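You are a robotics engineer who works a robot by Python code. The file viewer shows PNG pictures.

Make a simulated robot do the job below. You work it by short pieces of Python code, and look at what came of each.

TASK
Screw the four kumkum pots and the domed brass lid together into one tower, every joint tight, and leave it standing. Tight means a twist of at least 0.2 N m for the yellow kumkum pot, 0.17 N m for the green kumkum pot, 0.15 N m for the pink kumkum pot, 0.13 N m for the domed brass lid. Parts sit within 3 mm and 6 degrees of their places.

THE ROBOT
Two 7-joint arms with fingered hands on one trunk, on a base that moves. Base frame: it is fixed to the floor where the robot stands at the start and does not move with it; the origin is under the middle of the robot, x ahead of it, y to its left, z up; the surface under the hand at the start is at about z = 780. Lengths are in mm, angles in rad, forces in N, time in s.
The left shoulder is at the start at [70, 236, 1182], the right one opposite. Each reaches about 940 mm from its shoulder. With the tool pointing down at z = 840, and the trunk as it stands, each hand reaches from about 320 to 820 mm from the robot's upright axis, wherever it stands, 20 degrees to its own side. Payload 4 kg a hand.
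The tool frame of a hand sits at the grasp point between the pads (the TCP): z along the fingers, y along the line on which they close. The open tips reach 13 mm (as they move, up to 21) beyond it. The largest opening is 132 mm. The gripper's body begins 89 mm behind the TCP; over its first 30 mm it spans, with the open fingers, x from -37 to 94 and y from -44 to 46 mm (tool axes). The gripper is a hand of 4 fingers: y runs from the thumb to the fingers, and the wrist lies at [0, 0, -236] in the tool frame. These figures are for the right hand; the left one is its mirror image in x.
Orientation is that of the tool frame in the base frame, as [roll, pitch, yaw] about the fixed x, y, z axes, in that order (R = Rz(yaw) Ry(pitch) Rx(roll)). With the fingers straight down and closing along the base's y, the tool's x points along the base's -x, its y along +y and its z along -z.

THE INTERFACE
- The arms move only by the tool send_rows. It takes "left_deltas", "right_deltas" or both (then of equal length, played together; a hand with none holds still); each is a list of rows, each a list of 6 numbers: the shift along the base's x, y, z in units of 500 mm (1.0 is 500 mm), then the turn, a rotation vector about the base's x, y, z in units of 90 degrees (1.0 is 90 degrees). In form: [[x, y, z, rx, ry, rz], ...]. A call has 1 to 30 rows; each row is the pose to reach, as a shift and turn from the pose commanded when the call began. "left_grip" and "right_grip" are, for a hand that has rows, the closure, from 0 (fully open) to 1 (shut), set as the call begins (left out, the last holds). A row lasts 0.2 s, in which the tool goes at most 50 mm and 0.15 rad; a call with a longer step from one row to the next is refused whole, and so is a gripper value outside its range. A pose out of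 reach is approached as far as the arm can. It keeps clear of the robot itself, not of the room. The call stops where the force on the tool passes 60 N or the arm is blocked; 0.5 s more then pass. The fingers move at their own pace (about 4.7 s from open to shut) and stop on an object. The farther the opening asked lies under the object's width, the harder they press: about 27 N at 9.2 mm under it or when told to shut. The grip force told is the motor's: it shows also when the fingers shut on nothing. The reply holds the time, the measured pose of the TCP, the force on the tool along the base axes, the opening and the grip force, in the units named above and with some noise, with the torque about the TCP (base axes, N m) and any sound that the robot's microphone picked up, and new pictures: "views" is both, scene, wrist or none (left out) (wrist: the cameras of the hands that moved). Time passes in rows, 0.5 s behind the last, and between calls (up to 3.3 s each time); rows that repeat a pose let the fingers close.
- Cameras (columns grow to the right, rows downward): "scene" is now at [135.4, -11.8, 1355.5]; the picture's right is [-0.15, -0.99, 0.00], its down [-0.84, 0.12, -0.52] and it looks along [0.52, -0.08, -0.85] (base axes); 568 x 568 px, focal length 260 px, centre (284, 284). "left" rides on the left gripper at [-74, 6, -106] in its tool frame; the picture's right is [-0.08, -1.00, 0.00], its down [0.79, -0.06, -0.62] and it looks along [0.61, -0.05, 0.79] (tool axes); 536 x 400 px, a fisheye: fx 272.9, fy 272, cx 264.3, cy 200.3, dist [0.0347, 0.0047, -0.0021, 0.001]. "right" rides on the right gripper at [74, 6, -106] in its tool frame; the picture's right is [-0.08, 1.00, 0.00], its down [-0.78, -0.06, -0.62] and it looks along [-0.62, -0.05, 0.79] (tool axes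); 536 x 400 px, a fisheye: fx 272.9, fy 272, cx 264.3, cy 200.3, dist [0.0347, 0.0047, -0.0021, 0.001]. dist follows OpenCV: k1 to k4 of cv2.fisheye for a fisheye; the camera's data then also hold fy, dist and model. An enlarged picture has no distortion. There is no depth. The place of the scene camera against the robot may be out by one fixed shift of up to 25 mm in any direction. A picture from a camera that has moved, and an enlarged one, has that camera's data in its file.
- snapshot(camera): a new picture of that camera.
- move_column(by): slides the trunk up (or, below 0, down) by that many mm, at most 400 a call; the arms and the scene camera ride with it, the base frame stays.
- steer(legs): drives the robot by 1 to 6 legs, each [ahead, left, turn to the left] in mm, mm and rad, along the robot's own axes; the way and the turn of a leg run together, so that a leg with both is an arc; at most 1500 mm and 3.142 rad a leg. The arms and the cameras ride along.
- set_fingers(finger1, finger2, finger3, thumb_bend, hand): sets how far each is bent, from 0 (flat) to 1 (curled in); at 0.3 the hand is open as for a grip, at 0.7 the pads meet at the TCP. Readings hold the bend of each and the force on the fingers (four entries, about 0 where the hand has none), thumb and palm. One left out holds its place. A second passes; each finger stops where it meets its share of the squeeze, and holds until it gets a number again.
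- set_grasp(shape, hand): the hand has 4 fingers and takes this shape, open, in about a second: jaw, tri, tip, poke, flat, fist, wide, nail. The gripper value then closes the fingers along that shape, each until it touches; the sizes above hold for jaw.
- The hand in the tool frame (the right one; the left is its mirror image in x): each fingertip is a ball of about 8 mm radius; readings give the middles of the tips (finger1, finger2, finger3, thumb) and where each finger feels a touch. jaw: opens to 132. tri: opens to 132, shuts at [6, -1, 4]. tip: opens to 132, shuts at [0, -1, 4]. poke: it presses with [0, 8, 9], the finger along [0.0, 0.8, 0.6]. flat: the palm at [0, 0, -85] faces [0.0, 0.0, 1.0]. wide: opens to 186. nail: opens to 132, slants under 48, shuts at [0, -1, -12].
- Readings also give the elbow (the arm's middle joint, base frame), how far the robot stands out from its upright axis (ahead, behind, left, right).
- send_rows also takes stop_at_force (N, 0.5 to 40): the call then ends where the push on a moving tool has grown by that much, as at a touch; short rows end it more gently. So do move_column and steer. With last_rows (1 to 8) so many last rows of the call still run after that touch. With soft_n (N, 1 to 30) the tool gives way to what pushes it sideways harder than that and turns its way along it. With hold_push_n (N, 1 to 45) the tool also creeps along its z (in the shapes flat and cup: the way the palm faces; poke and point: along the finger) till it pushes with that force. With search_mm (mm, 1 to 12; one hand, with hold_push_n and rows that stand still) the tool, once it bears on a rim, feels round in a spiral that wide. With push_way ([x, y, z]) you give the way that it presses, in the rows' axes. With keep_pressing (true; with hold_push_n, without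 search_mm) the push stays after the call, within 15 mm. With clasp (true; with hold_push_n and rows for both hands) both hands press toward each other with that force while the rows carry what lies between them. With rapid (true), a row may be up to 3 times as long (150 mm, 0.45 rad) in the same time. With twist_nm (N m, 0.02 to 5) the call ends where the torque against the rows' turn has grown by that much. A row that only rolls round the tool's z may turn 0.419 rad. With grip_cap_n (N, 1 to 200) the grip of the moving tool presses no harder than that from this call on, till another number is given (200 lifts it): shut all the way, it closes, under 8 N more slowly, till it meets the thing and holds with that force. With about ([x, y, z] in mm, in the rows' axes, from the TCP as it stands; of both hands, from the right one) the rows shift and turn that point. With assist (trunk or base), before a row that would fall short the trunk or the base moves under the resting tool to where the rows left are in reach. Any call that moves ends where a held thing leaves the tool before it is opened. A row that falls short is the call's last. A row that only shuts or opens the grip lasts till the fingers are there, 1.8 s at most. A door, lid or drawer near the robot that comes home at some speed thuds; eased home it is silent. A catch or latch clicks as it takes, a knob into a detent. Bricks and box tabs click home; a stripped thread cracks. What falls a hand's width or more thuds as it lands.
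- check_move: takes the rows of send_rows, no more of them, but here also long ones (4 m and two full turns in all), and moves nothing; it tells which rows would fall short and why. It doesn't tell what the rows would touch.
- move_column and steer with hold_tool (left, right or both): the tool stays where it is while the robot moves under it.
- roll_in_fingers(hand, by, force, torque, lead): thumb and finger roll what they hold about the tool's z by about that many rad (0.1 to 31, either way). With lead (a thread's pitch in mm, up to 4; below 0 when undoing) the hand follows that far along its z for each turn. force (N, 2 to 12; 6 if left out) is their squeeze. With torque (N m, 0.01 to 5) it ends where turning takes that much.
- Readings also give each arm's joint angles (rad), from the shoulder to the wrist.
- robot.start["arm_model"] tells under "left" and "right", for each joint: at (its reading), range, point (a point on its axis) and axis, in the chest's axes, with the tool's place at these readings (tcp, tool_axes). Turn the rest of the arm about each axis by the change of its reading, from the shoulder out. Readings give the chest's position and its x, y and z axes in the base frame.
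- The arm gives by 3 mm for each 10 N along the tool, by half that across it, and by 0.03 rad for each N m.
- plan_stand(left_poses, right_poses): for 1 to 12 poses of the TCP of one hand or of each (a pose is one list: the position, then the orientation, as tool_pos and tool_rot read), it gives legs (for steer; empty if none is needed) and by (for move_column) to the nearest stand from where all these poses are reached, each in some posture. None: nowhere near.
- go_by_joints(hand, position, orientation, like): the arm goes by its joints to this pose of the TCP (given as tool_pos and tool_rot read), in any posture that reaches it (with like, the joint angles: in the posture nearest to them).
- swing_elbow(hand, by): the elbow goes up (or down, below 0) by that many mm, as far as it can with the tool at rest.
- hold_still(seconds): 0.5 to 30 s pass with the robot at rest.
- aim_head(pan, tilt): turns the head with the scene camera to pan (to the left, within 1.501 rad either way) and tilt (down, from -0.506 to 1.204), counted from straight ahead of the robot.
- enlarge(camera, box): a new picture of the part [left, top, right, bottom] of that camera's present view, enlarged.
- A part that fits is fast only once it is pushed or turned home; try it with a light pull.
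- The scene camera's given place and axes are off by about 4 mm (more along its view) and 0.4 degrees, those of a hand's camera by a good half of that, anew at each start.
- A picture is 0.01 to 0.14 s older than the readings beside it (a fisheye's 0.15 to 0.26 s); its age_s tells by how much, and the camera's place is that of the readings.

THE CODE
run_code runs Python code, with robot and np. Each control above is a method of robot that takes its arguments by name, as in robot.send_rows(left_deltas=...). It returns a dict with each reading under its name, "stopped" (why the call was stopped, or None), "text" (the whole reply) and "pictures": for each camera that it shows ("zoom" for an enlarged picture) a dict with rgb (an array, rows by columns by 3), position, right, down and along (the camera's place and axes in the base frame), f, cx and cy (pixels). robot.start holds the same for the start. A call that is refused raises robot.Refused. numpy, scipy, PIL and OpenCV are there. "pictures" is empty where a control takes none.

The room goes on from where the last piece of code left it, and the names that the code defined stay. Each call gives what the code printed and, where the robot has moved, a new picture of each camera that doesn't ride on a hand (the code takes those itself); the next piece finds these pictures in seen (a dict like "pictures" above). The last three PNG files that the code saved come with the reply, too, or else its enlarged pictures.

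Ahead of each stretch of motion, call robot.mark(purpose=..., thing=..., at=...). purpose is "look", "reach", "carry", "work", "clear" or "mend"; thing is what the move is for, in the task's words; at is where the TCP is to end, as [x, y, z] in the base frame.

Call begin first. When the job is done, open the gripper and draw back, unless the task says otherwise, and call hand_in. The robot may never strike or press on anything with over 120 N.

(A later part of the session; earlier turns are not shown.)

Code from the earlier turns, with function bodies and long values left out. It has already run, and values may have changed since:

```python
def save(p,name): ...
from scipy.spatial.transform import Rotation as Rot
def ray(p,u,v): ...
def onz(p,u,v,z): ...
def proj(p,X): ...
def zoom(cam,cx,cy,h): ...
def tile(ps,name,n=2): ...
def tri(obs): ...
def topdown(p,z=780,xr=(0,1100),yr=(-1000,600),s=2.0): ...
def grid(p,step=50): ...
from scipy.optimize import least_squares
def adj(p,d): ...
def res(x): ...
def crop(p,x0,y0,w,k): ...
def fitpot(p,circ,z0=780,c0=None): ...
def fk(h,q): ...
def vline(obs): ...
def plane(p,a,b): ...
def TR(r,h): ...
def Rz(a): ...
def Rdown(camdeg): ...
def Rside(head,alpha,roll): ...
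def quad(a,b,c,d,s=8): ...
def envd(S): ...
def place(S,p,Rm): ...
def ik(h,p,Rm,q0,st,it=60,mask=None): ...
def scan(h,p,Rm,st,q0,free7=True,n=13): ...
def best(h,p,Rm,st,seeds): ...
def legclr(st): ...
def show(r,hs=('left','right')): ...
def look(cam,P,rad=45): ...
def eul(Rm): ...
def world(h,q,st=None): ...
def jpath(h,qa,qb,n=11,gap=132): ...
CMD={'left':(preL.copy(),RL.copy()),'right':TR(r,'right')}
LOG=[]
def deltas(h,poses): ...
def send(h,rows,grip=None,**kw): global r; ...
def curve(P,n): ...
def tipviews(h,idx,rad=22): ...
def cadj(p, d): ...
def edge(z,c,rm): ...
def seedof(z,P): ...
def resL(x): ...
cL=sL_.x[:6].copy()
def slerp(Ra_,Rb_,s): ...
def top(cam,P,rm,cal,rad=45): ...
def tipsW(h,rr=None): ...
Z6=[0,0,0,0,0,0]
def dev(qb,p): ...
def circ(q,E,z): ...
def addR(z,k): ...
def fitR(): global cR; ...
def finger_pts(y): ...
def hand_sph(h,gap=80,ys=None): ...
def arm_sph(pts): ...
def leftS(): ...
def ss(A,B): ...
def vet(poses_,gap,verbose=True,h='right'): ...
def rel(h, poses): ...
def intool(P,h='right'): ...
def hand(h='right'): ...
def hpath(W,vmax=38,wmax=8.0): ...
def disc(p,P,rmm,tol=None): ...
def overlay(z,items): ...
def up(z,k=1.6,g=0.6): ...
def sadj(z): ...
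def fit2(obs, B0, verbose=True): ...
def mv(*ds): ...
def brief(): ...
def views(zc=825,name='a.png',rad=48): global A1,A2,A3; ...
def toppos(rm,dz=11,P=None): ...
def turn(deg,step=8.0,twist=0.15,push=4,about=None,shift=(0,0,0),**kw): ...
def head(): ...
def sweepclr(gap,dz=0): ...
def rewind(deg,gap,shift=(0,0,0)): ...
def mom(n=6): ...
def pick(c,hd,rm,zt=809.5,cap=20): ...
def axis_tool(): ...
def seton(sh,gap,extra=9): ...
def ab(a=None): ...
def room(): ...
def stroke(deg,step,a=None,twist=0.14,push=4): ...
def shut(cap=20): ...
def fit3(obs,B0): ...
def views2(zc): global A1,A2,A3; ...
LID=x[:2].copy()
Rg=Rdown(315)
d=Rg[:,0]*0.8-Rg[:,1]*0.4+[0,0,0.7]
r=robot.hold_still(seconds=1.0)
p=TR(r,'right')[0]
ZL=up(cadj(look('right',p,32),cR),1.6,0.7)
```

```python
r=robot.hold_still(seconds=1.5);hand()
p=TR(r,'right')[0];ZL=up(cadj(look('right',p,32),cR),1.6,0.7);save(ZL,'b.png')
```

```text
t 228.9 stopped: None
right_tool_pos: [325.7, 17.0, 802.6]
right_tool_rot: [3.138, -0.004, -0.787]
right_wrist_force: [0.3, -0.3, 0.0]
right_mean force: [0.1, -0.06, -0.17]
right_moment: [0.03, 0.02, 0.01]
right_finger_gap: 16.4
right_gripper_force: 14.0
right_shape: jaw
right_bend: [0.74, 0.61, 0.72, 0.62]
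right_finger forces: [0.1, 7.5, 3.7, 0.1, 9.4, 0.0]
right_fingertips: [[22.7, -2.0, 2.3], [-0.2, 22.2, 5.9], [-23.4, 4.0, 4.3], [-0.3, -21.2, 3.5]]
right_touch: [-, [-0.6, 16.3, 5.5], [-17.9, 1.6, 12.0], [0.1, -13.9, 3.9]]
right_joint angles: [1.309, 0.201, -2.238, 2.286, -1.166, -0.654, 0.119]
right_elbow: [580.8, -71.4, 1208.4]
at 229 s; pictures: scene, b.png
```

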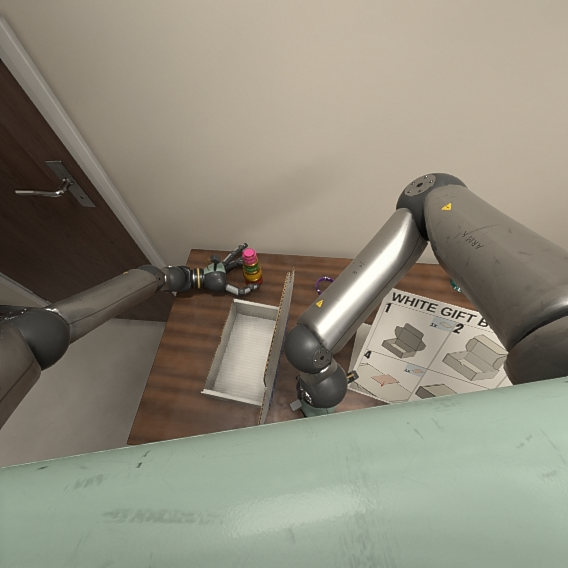

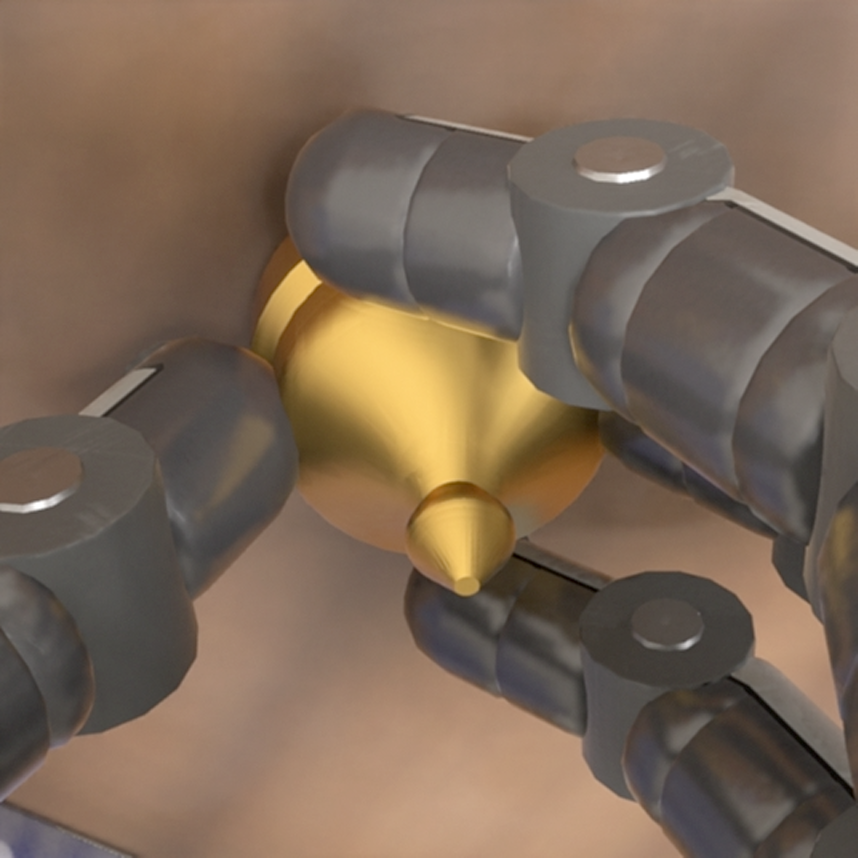

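```python
r=robot.set_fingers(finger1=0.64,finger3=0.64,hand='right');hand()
p=TR(r,'right')[0];ZL=up(cadj(look('right',p,32),cR),1.6,0.7);save(ZL,'b.png')
```

```text
t 229.8 stopped: None
right_tool_pos: [325.7, 17.0, 802.6]
right_tool_rot: [3.138, -0.004, -0.787]
right_wrist_force: [0.3, -1.3, 0.4]
right_mean force: [-0.25, 0.15, -0.15]
right_moment: [-0.01, 0.0, -0.01]
right_finger_gap: 28.1
right_gripper_force: 8.5
right_shape: fingers
right_bend: [0.66, 0.61, 0.65, 0.62]
right_finger forces: [0.1, 8.9, 0.0, 0.0, 8.8, 0.0]
right_fingertips: [[23.0, 16.0, 4.9], [-0.2, 22.2, 5.9], [-22.9, 16.2, 5.1], [-0.3, -21.2, 3.5]]
right_touch: [-, [0.2, 17.8, 5.2], -, [0.2, -13.7, 3.6]]
right_joint angles: [1.309, 0.201, -2.238, 2.286, -1.166, -0.654, 0.119]
right_elbow: [580.8, -71.4, 1208.4]
at 230 s; pictures: scene, b.png
```

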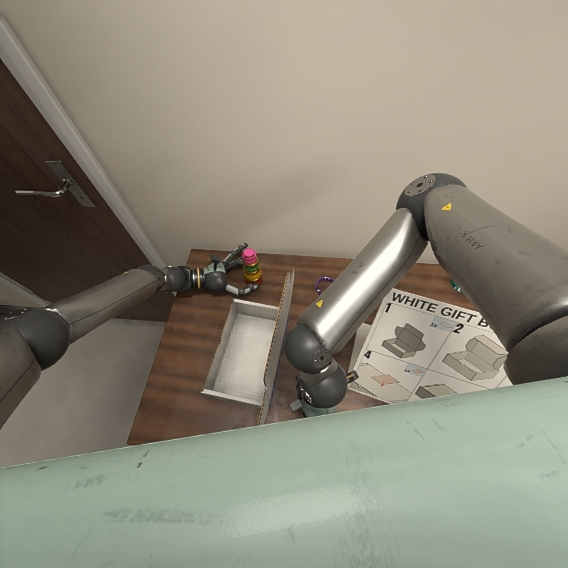

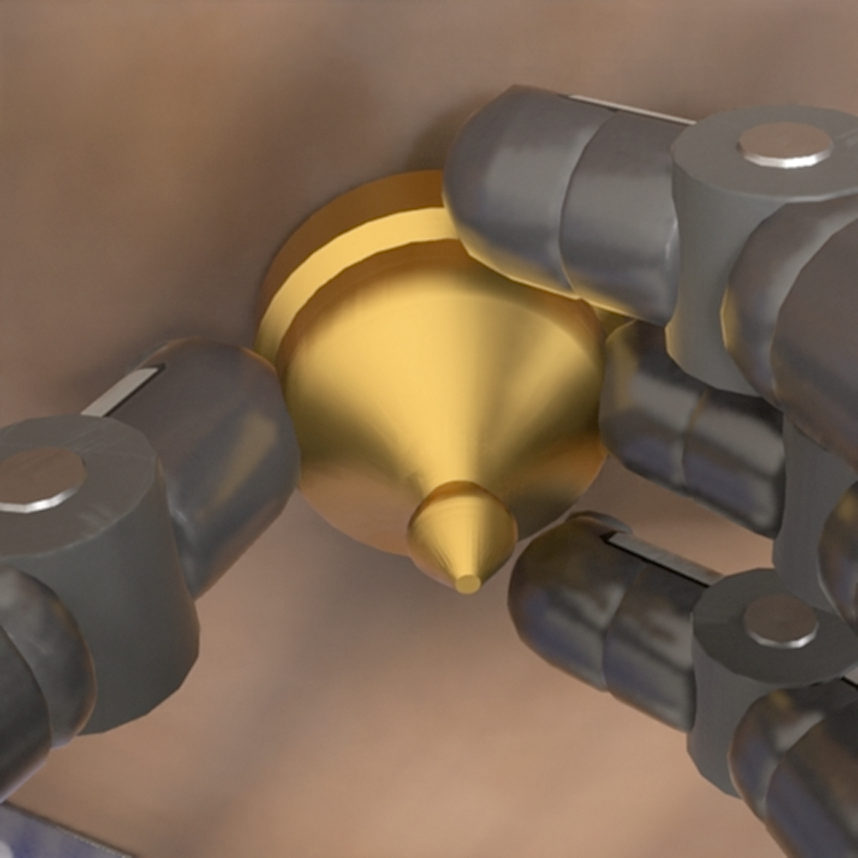

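```python
def fitlid(z,c,B0):
    def f(x):
        a=np.r_[x[3:5],1];a/=np.linalg.norm(a);e1=np.cross(a,[0,1.,0]);e1/=np.linalg.norm(e1);e2=np.cross(a,e1);t=np.linspace(0,2*np.pi,721);o=[]
        for (rad,hh),pts in c.items():
            if rad==0: o+=list((proj(z,x[:3]+a*hh)[0]-pts[0])*1.5);continue
            uv=proj(z,x[:3]+a*hh+rad*(np.outer(np.cos(t),e1)+np.outer(np.sin(t),e2)))
            for p_ in pts:
                j=np.argmin(((uv[:-1]-p_)**2).sum(1));d=uv[j+1]-uv[j-1 if j else -2];d/=np.linalg.norm(d);w=np.array(p_)-uv[j];o.append(d[0]*w[1]-d[1]*w[0])
        return o
    s=least_squares(f,[*B0,0,0]);print(s.x,'rms',np.std(s.fun).round(2));return s.x
cl={(18.1,0):[(259,300),(283,247),(330,203),(385,177),(440,170)],(18.35,8.5):[(254,345),(272,298),(315,250),(380,215),(443,207),(612,332)],(16.2,10.5):[(275,362),(300,308),(355,262),(420,241),(458,239),(597,322)],(0,38.2):[(468,584)]}
x=fitlid(ZL,cl,p+[0,0,-19]);Rm=TR(r,'right')[1];print('bottom in tool',intool(x[:3]),'axis in tool',Rm.T@np.r_[x[3:],1])
# the same fit on the picture taken with the lid flat on the table (same camera, tool frame)
rf=LOG[-4];print(rf['t'])
```

```text
[324.7638  14.4889 781.4529  -0.0817  -0.0322] rms 2.77
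bottom in tool [ 1.   2.4 21.2] axis in tool [-0.0308  0.0842 -0.9998]
223.3
at 230 s; pictures: none, as the robot has not moved
```

```python
def align(a,b):
    a=np.array(a)/np.linalg.norm(a);b=np.array(b)/np.linalg.norm(b);v=np.cross(a,b);return Rot.from_rotvec(v/np.linalg.norm(v)*np.arcsin(np.linalg.norm(v))).as_matrix()
Rc=align([-0.025,0.084,-1],[0,0,-1.]);bt=np.array([1.0,2.0,21.0])
p0,Rm=TR(r,'right');R1_=Rdown(316)@Rc
send('right',rel('right',[(p0+[s*3,0,s*15],slerp(Rm,R1_,s)) for s in(.2,.55,.85,1)]));hand()
p=TR(r,'right')[0];ZL=up(cadj(look('right',p,32),cR),1.6,0.7);save(ZL,'b.png')
CMD['right']=TR(r,'right');p0=CMD['right'][0];Rend=Rdown(420)@Rc;pend=np.array([624.2,274.3,930])-Rend@bt
path=[(p,Rm@Rc) for p,Rm in hpath([[*p0,316],[345,16,850,318],[440,16,900,325],[550,22,975,340],[635,90,1025,385],[640,205,1005,412],[*pend,420]],vmax=36,wmax=8)]
print(len(path));vet(path,34)
```

```text
t 230.9 stopped: None
right_tool_pos: [328.8, 16.5, 817.3]
right_tool_rot: [3.059, 0.031, -0.769]
right_wrist_force: [0.0, -0.1, 1.2]
right_moment: [0.01, 0.02, 0.0]
right_finger_gap: 28.9
right_gripper_force: 9.2
right_shape: fingers
right_bend: [0.65, 0.61, 0.65, 0.62]
right_finger forces: [0.0, 8.9, 0.0, 0.1, 8.8, 0.1]
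right_fingertips: [[23.1, 17.5, 5.1], [-0.2, 22.2, 5.9], [-22.9, 16.2, 5.1], [-0.3, -21.2, 3.5]]
right_touch: [-, [0.2, 18.3, 5.1], -, [0.0, -14.0, 3.4]]
right_joint angles: [1.356, 0.271, -2.189, 2.297, -1.133, -0.515, 0.012]
right_elbow: [591.1, -91.5, 1224.5]
right joints allow a turn about the tool's z of: [2.967, -3.142]
22
[332.  16. 827.] hd 316 env 37 arm 29 left 278 [ 1.38  0.27 -2.18  2.31 -1.15 -0.48  0.02] 
[342.  16. 847.] hd 318 env 38 arm 38 left 276 [ 1.43  0.29 -2.15  2.35 -1.17 -0.44  0.01] 
[367.  16. 867.] hd 320 env 40 arm 46 left 267 [ 1.51  0.36 -2.12  2.37 -1.17 -0.36 -0.07] 
[400.  16. 882.] hd 322 env 33 arm 54 left 254 [ 1.57  0.44 -2.11  2.35 -1.16 -0.28 -0.21] 
[433.  16. 896.] hd 324 env 17 arm 63 left 245 [ 1.63  0.51 -2.09  2.32 -1.17 -0.2  -0.34] 
[464.  16. 915.] hd 327 env 20 arm 75 left 241 [ 1.7   0.57 -2.08  2.29 -1.18 -0.11 -0.48] 
[493.  17. 935.] hd 331 env 18 arm 89 left 242 [ 1.76  0.61 -2.07  2.25 -1.2  -0.03 -0.61] 
[522.  19. 956.] hd 335 env 22 arm 106 left 246 [ 1.82  0.63 -2.06  2.2  -1.22  0.05 -0.75] 
[552.  22. 976.] hd 341 env 34 arm 126 left 252 [ 1.87  0.64 -2.05  2.13 -1.25  0.12 -0.93] 
[577.  29. 992.] hd 349 env 44 arm 143 left 255 [ 1.91  0.62 -2.06  2.06 -1.26  0.17 -1.13] 
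[ 596.   39. 1003.] hd 357 env 58 arm 146 left 256 [ 1.93  0.59 -2.06  1.99 -1.27  0.21 -1.31] 
[ 612.   51. 1013.] hd 4 env 60 arm 131 left 255 [ 1.95  0.55 -2.07  1.92 -1.27  0.24 -1.48] 
[ 624.   64. 1020.] hd 12 env 60 arm 119 left 252 [ 1.97  0.51 -2.08  1.86 -1.27  0.27 -1.63] 
[ 633.   80. 1024.] hd 20 env 58 arm 110 left 242 [ 1.97  0.46 -2.09  1.81 -1.26  0.28 -1.78] 
[ 636.  100. 1025.] hd 28 env 52 arm 105 left 227 [ 1.97  0.41 -2.09  1.76 -1.25  0.3  -1.91] 
[ 638.  127. 1022.] hd 36 env 49 arm 100 left 204 [ 1.96  0.33 -2.1   1.69 -1.23  0.31 -2.04] 
[ 639.  162. 1016.] hd 44 env 45 arm 94 left 176 [ 1.94  0.23 -2.11  1.59 -1.2   0.33 -2.16] 
[ 640.  197. 1007.] hd 51 env 42 arm 89 left 146 [ 1.92  0.13 -2.13  1.47 -1.18  0.36 -2.28] 
[637. 229. 993.] hd 55 env 43 arm 86 left 114 [ 1.88  0.03 -2.15  1.36 -1.16  0.38 -2.35] 
[629. 253. 972.] hd 58 env 48 arm 89 left 82 [ 1.84 -0.05 -2.17  1.28 -1.13  0.38 -2.39] 
[624. 268. 958.] hd 59 env 52 arm 92 left 61 [ 1.81 -0.1  -2.18  1.22 -1.12  0.39 -2.41] 
[621. 276. 951.] hd 60 env 54 arm 93 left 51 [ 1.79 -0.13 -2.19  1.18 -1.11  0.39 -2.42] 
every row is in reach
at 231 s; pictures: scene, b.png
```

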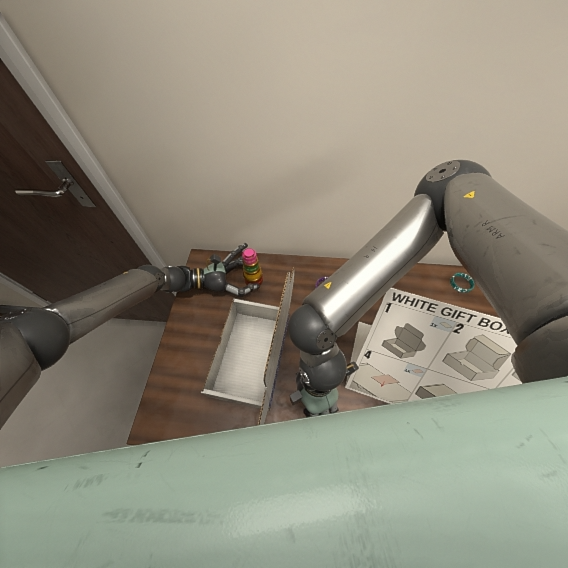

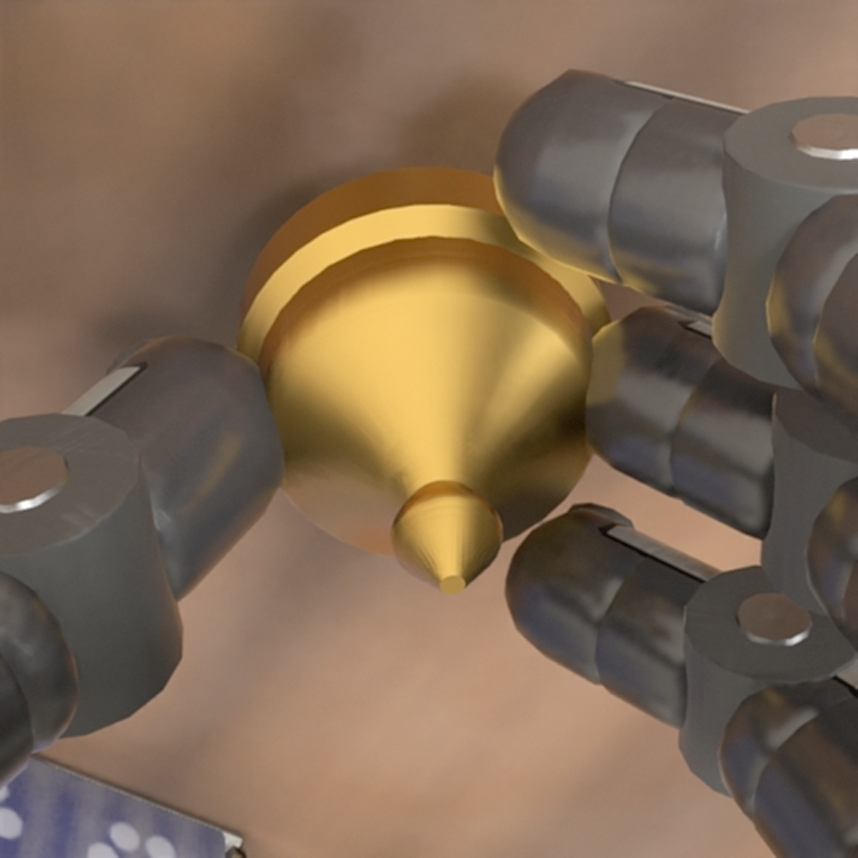

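```python
Rend=Rdown(428)@Rc;pend=np.array([624.0,273.8,930])-Rend@bt
path=[(p,Rm@Rc) for p,Rm in hpath([[*p0,316],[345,18,850,319],[440,27,900,330],[550,32,975,348],[635,95,1025,390],[640,205,1005,419],[*pend,428]],vmax=36,wmax=8)]
print(len(path),min(envd(place(hand_sph('right',34),p,Rm)).min() for p,Rm in path));c=robot.check_move(right_deltas=np.array(rel('right',path)).tolist())['text'];assert c.startswith('every')
robot.mark(purpose='carry',thing='domed brass lid',at=(pend-[0,0,10]).round().tolist())
send('right',rel('right',path));brief();print(pend,r.get('right_touch'))
A1=up(cadj(robot.enlarge(camera='left',box=[110,0,460,30])['pictures']['zoom'],cL));A2=up(sadj(look('scene',[633,281,928],34)));A3=up(cadj(look('right',[624,273,930],34),cR))
save(A1,'a.png');save(A2,'b.png');save(A3,'c.png')
```

```text
22 29.53617020917541
t 236.3 stopped: None
 R [621.6 275.8 952. ] hd 67.8 z [ 0.067 -0.049] F [0.2, 0.6, -0.6] None M [-0.01, -0.02, -0.02] ff [0.1, 8.9, 0.0, 0.1, 8.9, 0.0] q [1.81, -0.098, -2.18, 1.246, -1.098, 0.361, -2.529]
 L [623.7, 274.4, 803.9] F [0.5, 0.5, 0.3] None M [0.06, -0.06, 0.0] ff [0.1, 18.4, 0.6, 0.0, 18.8, 0.0]
  ["right joints allow a turn about the tool's z of: [5.76, -0.698]"]
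[620.3425 274.7613 950.7774] [None, [0.8, 17.9, 6.0], None, [0.0, -14.1, 4.1]]
at 236 s; pictures: scene, a.png, b.png, c.png
```

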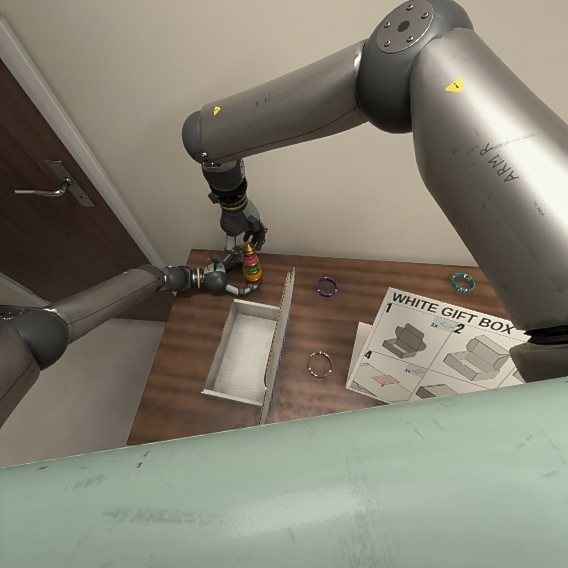

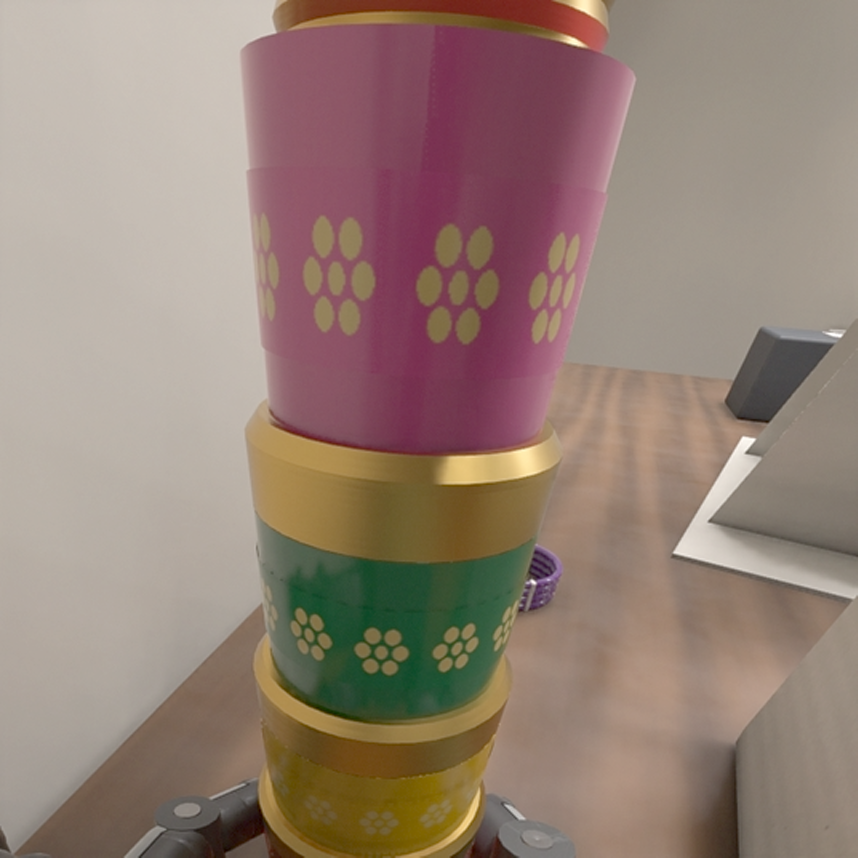

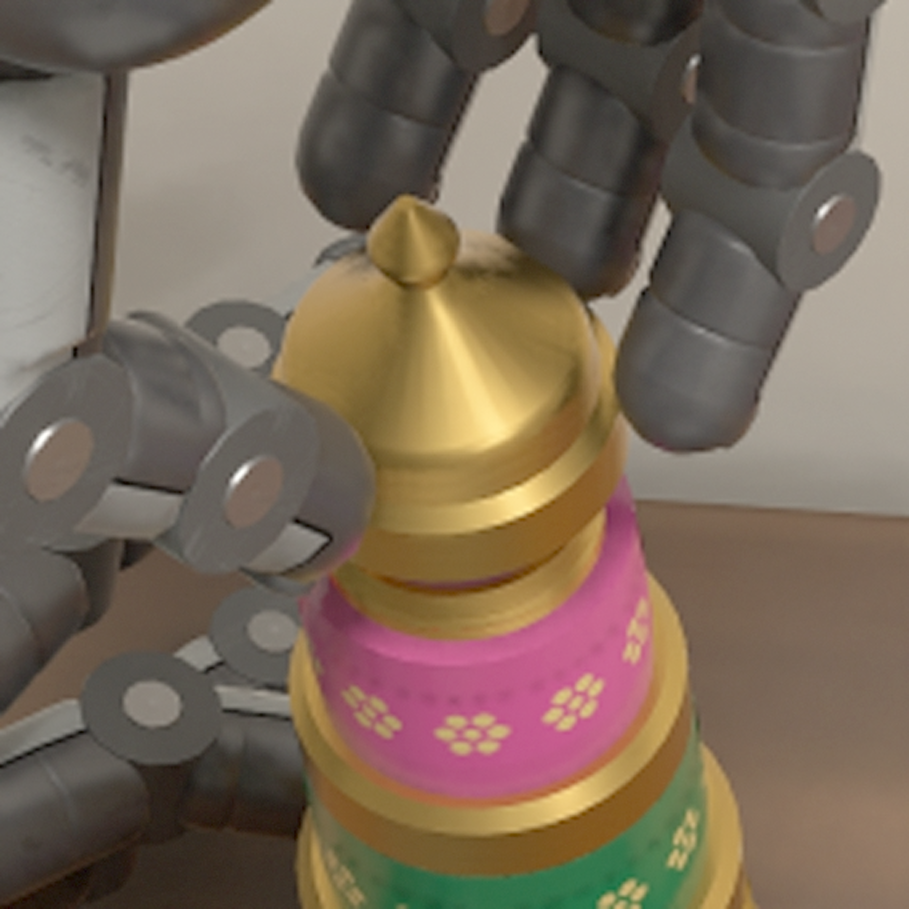

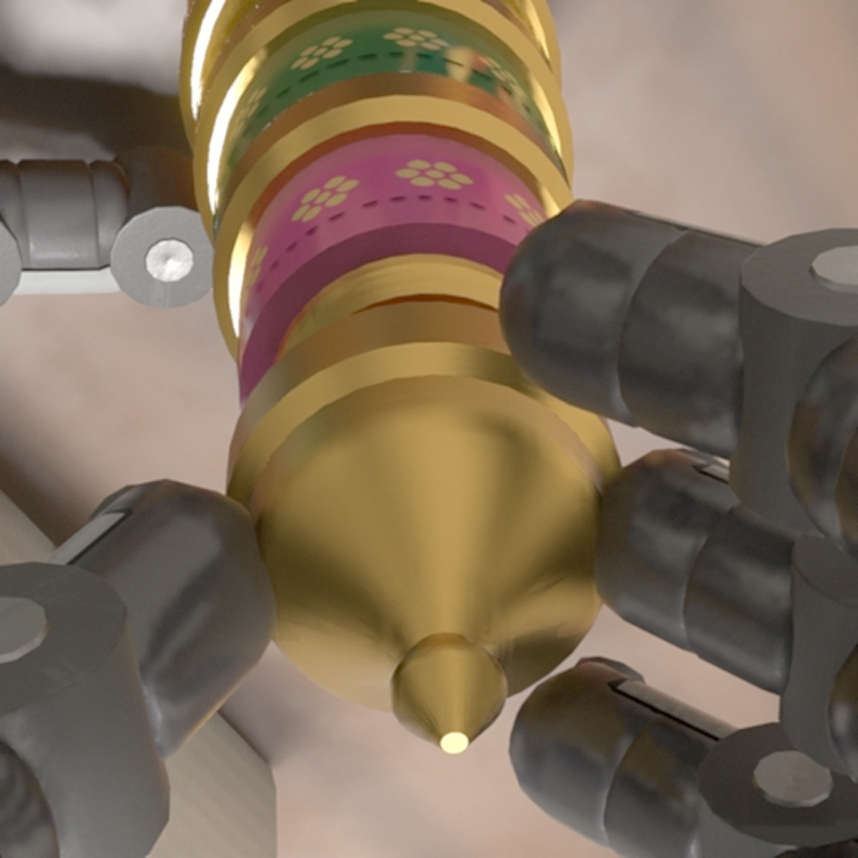

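```python
obs=[(0,A3,0,22.1,8.1,[(214,280),(235,203),(290,133),(350,102),(405,94),(470,103),(530,140),(570,198)]),
(0,A3,0,25.4,-25.5,[(194,165),(215,85),(265,25),(540,60),(572,160)]),
(0,A3,0,18.4,33.5,[(238,385),(258,315),(310,255),(365,229),(415,222),(470,229),(520,250)]),
(0,A3,0,13.25,40,[(375,306),(420,298),(470,302)]),
(0,A3,1,18.3,0,[(240,418),(285,352),(350,313),(420,301),(498,312)]),
(0,A3,1,18.4,8.3,[(227,490),(250,430),(300,378),(360,349),(430,341),(505,355),(618,468)]),
(0,A3,1,16.2,10.5,[(248,505),(280,440),(350,389),(425,375),(500,388),(565,425),(597,480)]),
(0,A3,1,1.05,37.8,[(440,742),(454,731),(468,742),(454,753)]),
(0,A3,1,4.6,32,[(391,690),(507,690)]),
(1,A2,0,22.1,8.1,[(291,680),(315,755),(385,815),(475,835),(570,815),(650,755),(688,665),(675,610)]),
(1,A2,0,18.4,33.5,[(325,612),(380,655),(460,668),(540,648),(605,597),(634,520)]),
(1,A2,0,22.1,0,[(320,790),(390,855),(480,877),(580,857),(660,795)]),
(1,A2,0,13.25,40,[(410,585),(450,590),(500,582)]),
(1,A2,1,18.3,0,[(370,570),(440,584),(520,570),(585,530),(622,470)]),
(1,A2,1,18.4,8.3,[(375,530),(440,536),(510,520),(575,477),(612,415),(615,360)]),
(1,A2,1,16.2,10.5,[(380,503),(440,507),(500,492),(560,452),(595,395)]),
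(1,A2,1,1.05,37.8,[(396,204),(406,195),(416,204)]),
(1,A2,1,4.6,32,[(367,243),(460,238)])]
X=fit3(obs,[[624,274,882,0,0],[625,275,931,0,0]])
```

```text
[[626.4309 272.6421 880.0884  -0.0057   0.0002]
 [625.0168 272.1268 929.8966  -0.0008  -0.0005]] [ 2.9  1.8 -4. ] rms px 1.7622947208143758 [((0, 13.25, 40), -0.01, 0.1), ((0, 18.4, 33.5), -0.15, 0.03), ((0, 22.1, 0), -0.01, -0.08), ((0, 22.1, 8.1), -0.09, -0.13), ((0, 25.4, -25.5), -0.02, 0.07), ((1, 1.05, 37.8), 0.05, 0.78), ((1, 4.6, 32), 0.14, 0.08), ((1, 16.2, 10.5), 0.37, -0.11), ((1, 18.3, 0), 0.18, -0.13), ((1, 18.4, 8.3), 0.22, -0.1)]
shift [ 1.1853  0.525  -9.8083] rel tilt [ 0.005  -0.0008]
at 236 s; pictures: none, as the robot has not moved
```

```python
pH=TR(r,'right')[0]
send('right',mv((0.7,0.2,-3),(1.1,0.3,-6),*[(1.1,0.3,-8-k) for k in range(10)]),stop_at_force=3);brief();print(TR(r,'right')[0]-pH,r.get('right_touch'))
def views3():
    global A1,A2,A3
    A1=up(cadj(robot.enlarge(camera='left',box=[30,0,530,10])['pictures']['zoom'],cL));A2=up(sadj(look('scene',[633,281,922],34)));A3=up(cadj(look('right',[624,273,922],34),cR))
    save(A1,'a.png');save(A2,'b.png');save(A3,'c.png')
views3()
```

```text
t 238.7 stopped: stopped in row 9 (right hand): the force on the tool changed by as much as was asked; the commanded pose now lies on the row's line, as far along as the tool got
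 R [621.6 275.2 940.4] hd 67.8 z [ 0.065 -0.048] F [-0.1, 0.6, 0.3] None M [0.01, 0.05, 0.02] ff [0.1, 9.4, 0.0, 0.0, 9.9, 0.0] q [1.789, -0.105, -2.192, 1.227, -1.086, 0.354, -2.534]
 L [623.7, 274.3, 803.9] F [0.4, -0.8, 1.4] None M [0.05, -0.08, 0.03] ff [0.1, 18.4, 0.5, 0.0, 19.1, 0.1]
  ["right joints allow a turn about the tool's z of: [5.76, -0.698]", "stopped in row 9 (right hand): the force on the tool changed by as much as was asked; the commanded pose now lies on the row's line, as far along as the tool got"]
[  0.   -0.6 -11.6] [None, [0.4, 18.3, 6.3], None, [0.1, -13.8, 4.3]]
at 239 s; pictures: scene, a.png, b.png, c.png
```

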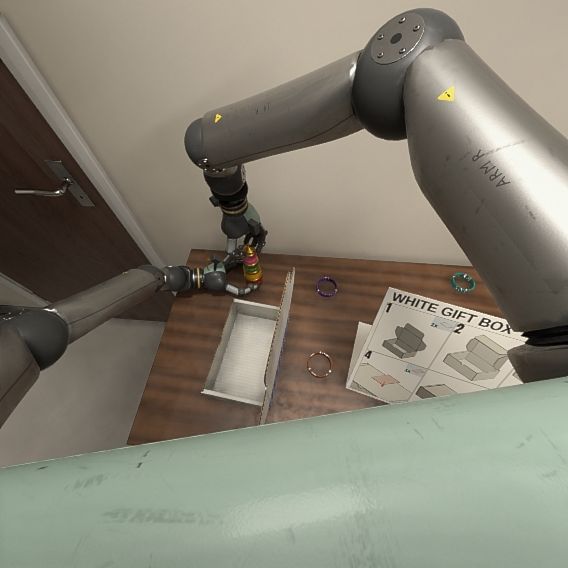

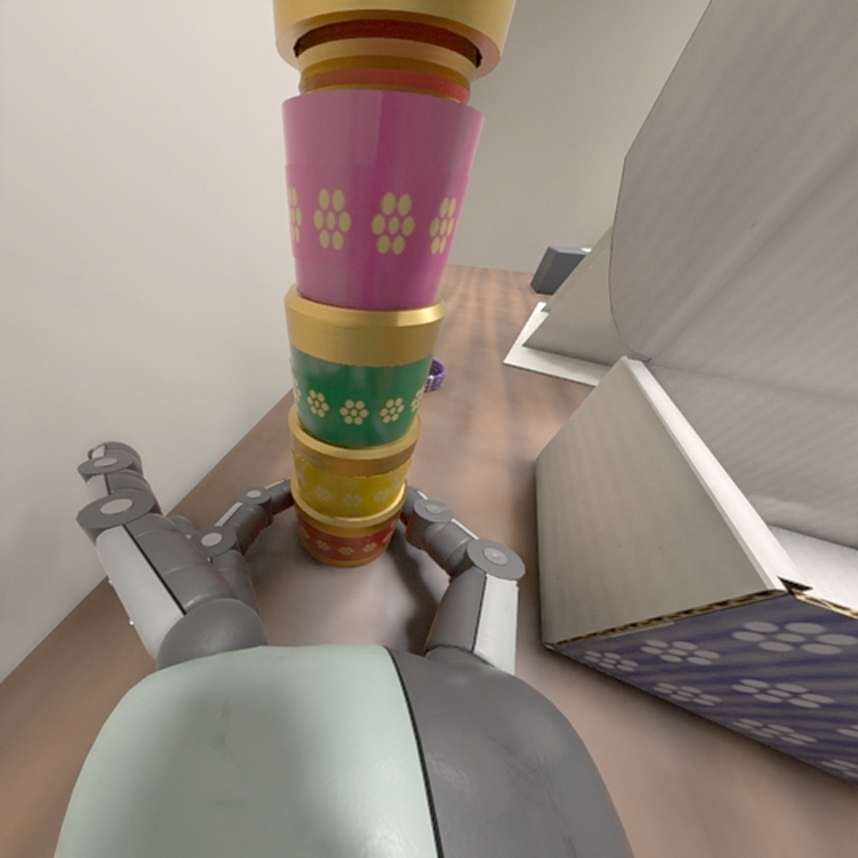

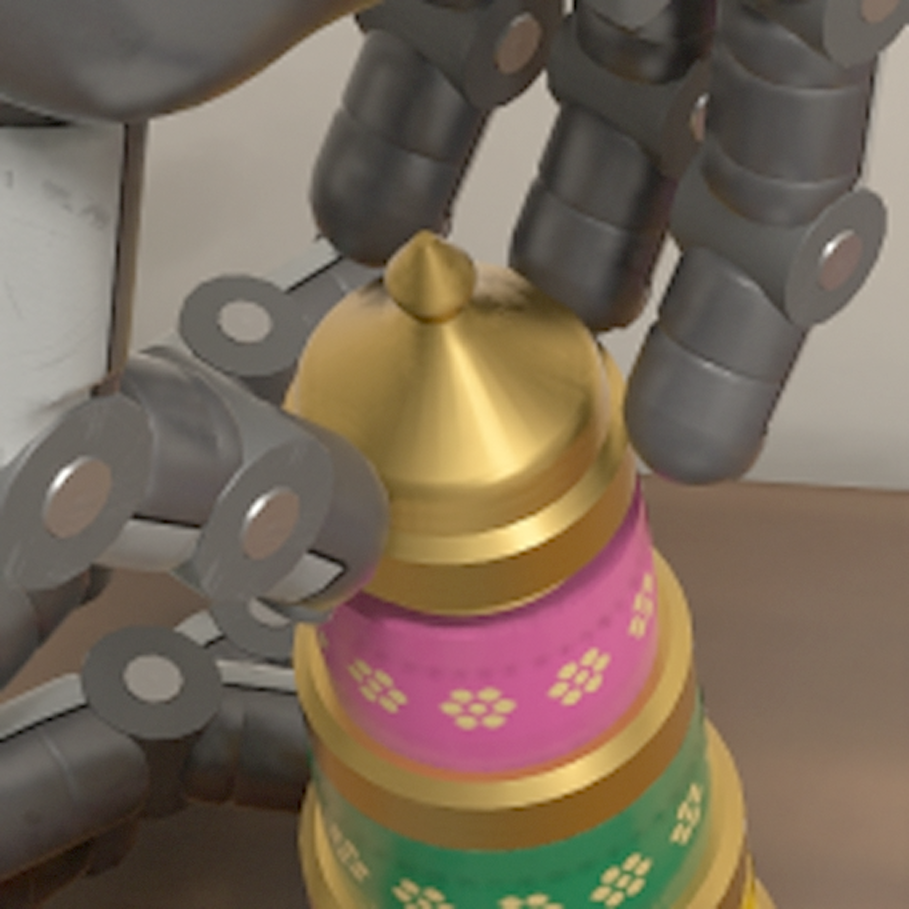

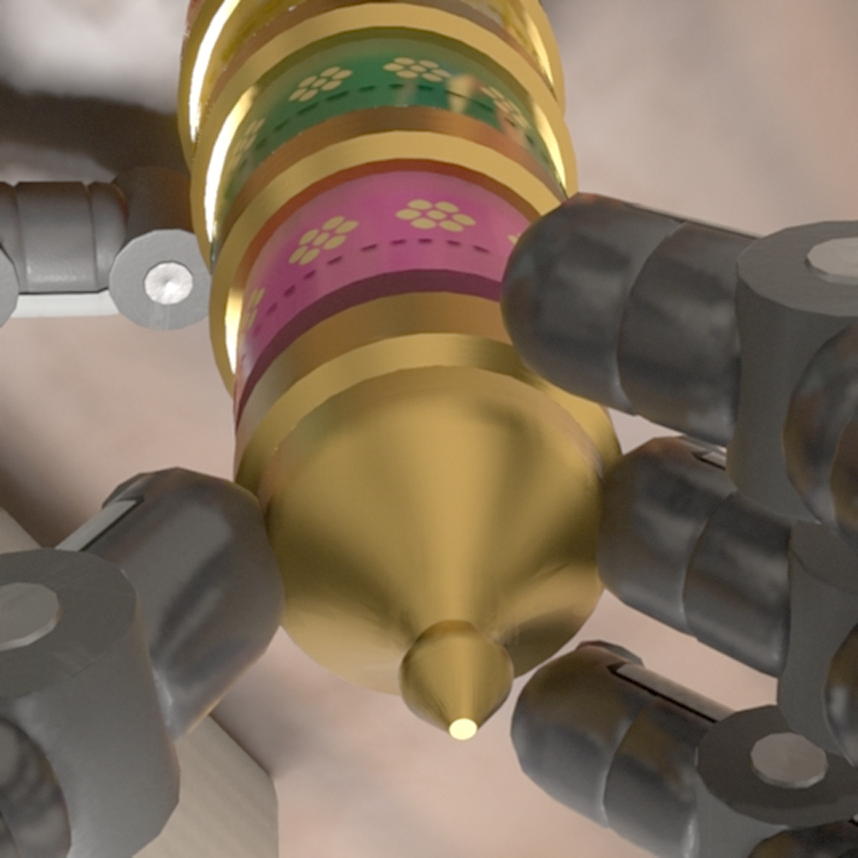

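```python
p,Rm=TR(r,'right');a3=Rm@bt;LS=leftS()
ps=[(p+a3-Rz(-np.radians(d))@a3,Rz(-np.radians(d))@Rm) for d in np.linspace(11,330,30)]
print(min(envd(place(hand_sph('right',34),*q)).min() for q in ps),min(ss(place(hand_sph('right',34),*q),LS) for q in ps))
print(robot.check_move(right_deltas=np.array(rel('right',ps)).tolist())['text'][:260])
robot.mark(purpose='work',thing='domed brass lid',at=[624,274,934])
turn(165,8.3,0.12,3,about=a3,push_way=[0,0,-1]);print(r.get('right_touch'))
def views4():
    global A1,A2,A3
    A1=up(cadj(robot.enlarge(camera='left',box=[30,0,530,10])['pictures']['zoom'],cL),2.0);A1['rgb']=A1['rgb'][:536,230:766];A2=up(sadj(look('scene',[633,281,922],36)),1.0);A3=up(cadj(look('right',[624,273,922],36),cR),1.0);tile([A1,A2,A3],'a.png',3)
views4()
```

```text
23.56585830543952 39.32103986111713
right hand would fall short: row 17, 18, 19, 20, 21, 22, 23, 24, 25, 26, 27, 28 (row 17: joint 3, 7 at its end (1 is at the shoulder); short by 1.0 mm and 2.217 rad; another posture of the arm reaches the last pose; with assist the robot looks for a place from
t 243.2 stopped: None
 R [628.9 273.9 939.7] hd 262.7 z [-0.078  0.032] F [-0.8, 0.0, 2.3] None M [0.03, 0.03, 0.04] ff [0.0, 10.7, 0.0, 0.0, 8.7, 0.0] q [1.484, 0.04, -1.627, 1.009, -1.452, 0.038, -0.038]
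 L [623.8, 274.4, 804.0] F [1.5, 1.0, -0.3] None M [0.01, -0.02, 0.0] ff [0.0, 19.1, 0.5, 0.0, 18.0, 0.0]
  ["right joints allow a turn about the tool's z of: [2.967, -3.491]"]
[None, [0.1, 18.0, 5.5], None, [-0.2, -13.5, 3.5]]
at 243 s; pictures: scene, a.png
```

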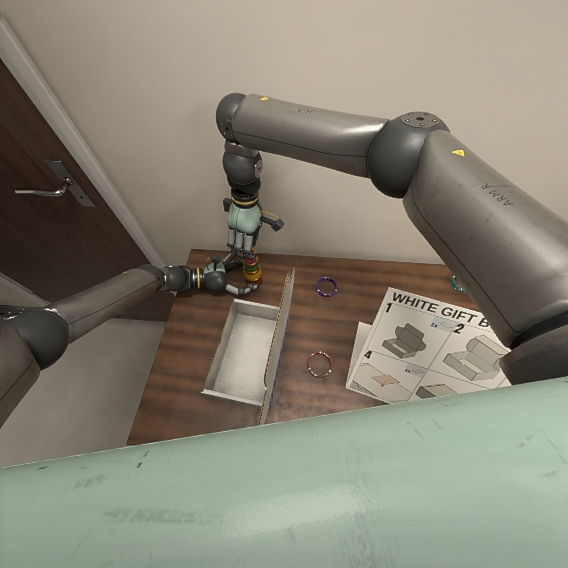

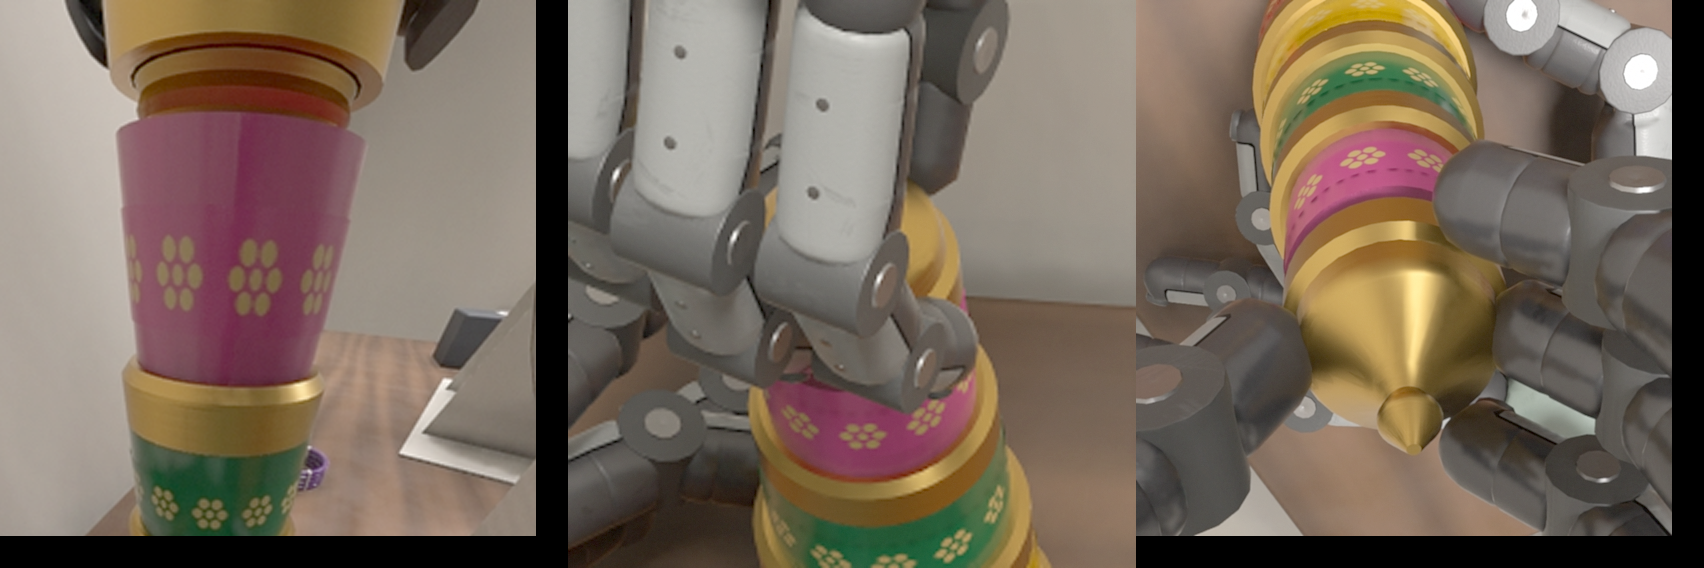

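```python
p,Rm=TR(r,'right');a3=Rm@bt
ps=[(p+a3-Rz(-np.radians(d))@a3,Rz(-np.radians(d))@Rm) for d in np.linspace(8,162,20)]
c=robot.check_move(right_deltas=np.array(rel('right',ps)).tolist())['text'];print(c[:200]);assert c.startswith('every')
turn(162,8.3,0.12,3,about=a3,push_way=[0,0,-1]);print(r.get('right_touch'));views4()
```

```text
every row is in reach
right fingertips at the last pose, as now bent (base frame): [[634.0, 299.0, 934.0], [646.0, 277.0, 934.0], [642.0, 253.0, 935.0], [602.0, 269.0, 935.0]]
t 247.7 stopped: None
 R [622.1 272.5 938.5] hd 100.6 z [ 0.085 -0.01 ] F [-0.9, 1.2, 0.9] None M [-0.07, 0.02, 0.05] ff [0.0, 9.2, 0.1, 0.0, 9.8, 0.1] q [1.478, 0.033, -1.627, 1.154, -1.485, -0.148, 2.941]
 L [623.8, 274.1, 804.0] F [0.3, -0.7, 1.6] None M [-0.02, -0.03, -0.01] ff [0.0, 18.7, 0.4, 0.1, 18.8, 0.0]
  ["right joints allow a turn about the tool's z of: [0.0, -6.283]"]
[None, [-0.1, 18.0, 6.1], None, [0.3, -12.7, 4.0]]
at 248 s; pictures: scene, a.png
```

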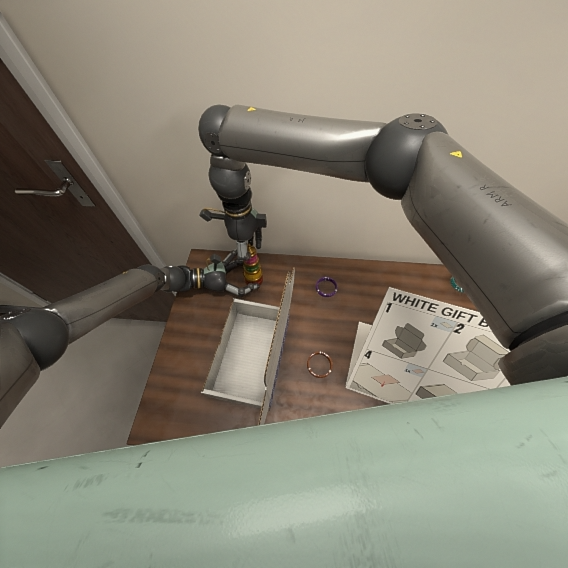

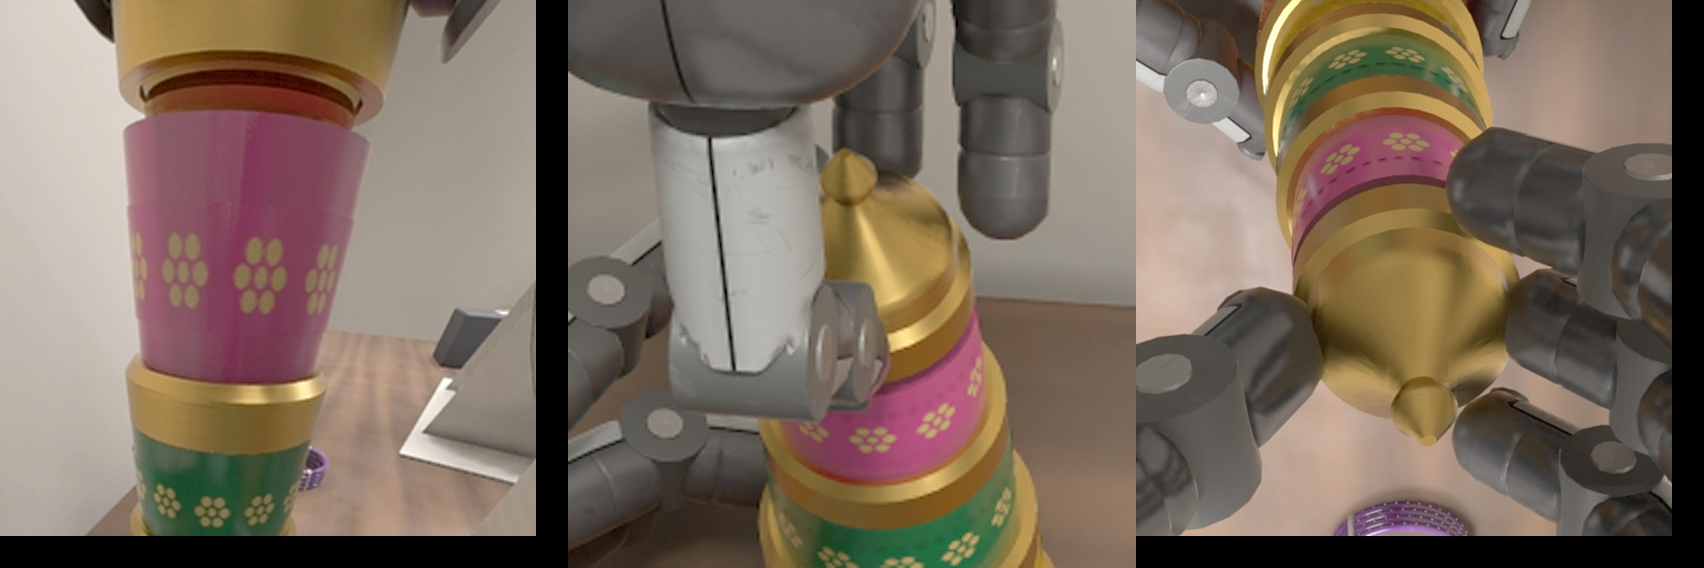

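```python
send('right',[Z6],grip=1-46/132);print(r['right_shape'],r['right_finger forces'],r['right_fingertips']);assert max(r['right_finger forces'])<0.6
p,Rm=TR(r,'right');h0=head();B=p+Rm@bt;print('lid bottom',B)
tgt=np.array([624.3,274.2,B[2]+13]);ps=[]
for s in(1/3,2/3,1): ps.append((p+(tgt-p)*s,Rz(np.radians(21*s))@slerp(Rm,Rdown(h0),s)))
for d in list(21+np.cumsum([15]+[23]*12+[16,8])): ps.append((tgt,Rdown(h0+d)))
rows=np.array(rel('right',ps))
try: send('right',rows)
except robot.Refused as ex:
    print(ex);send('right',rows[:3]);send('right',[[0,0,0,0,0,d/90] for d in np.cumsum([15]+[23]*12+[16,8])])
brief();views4()
ZL=up(cadj(look('right',TR(r,'right')[0],32),cR),1.6,0.7);save({'rgb':overlay(ZL,[('lid',TR(r,'right')[0]+[0,0,-13])])},'b.png')
```

```text
jaw [0.0, 0.0, 0.1, 0.1, 0.1, 0.1] [[22.8, 30.7, 4.6], [0.7, 31.7, 4.5], [-22.4, 30.3, 6.6], [-0.3, -32.9, 3.4]]
lid bottom [626.2484 273.9688 916.8144]
t 253.1 stopped: None
 R [623.  274.4 929.6] hd 77.3 z [0.    0.003] F [-0.7, 0.3, -0.4] None M [0.01, 0.03, -0.01] ff [0.0, 0.0, 0.1, 0.0, 0.0, 0.1] q [1.843, -0.101, -2.337, 1.276, -0.857, 0.469, -2.608]
 L [623.7, 274.6, 803.9] F [0.6, 0.5, 1.1] None M [0.06, -0.07, -0.01] ff [0.0, 18.4, 0.5, 0.0, 18.8, 0.1]
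  ["right joints allow a turn about the tool's z of: [5.934, -0.524]"]
at 253 s; pictures: scene, a.png, b.png
```

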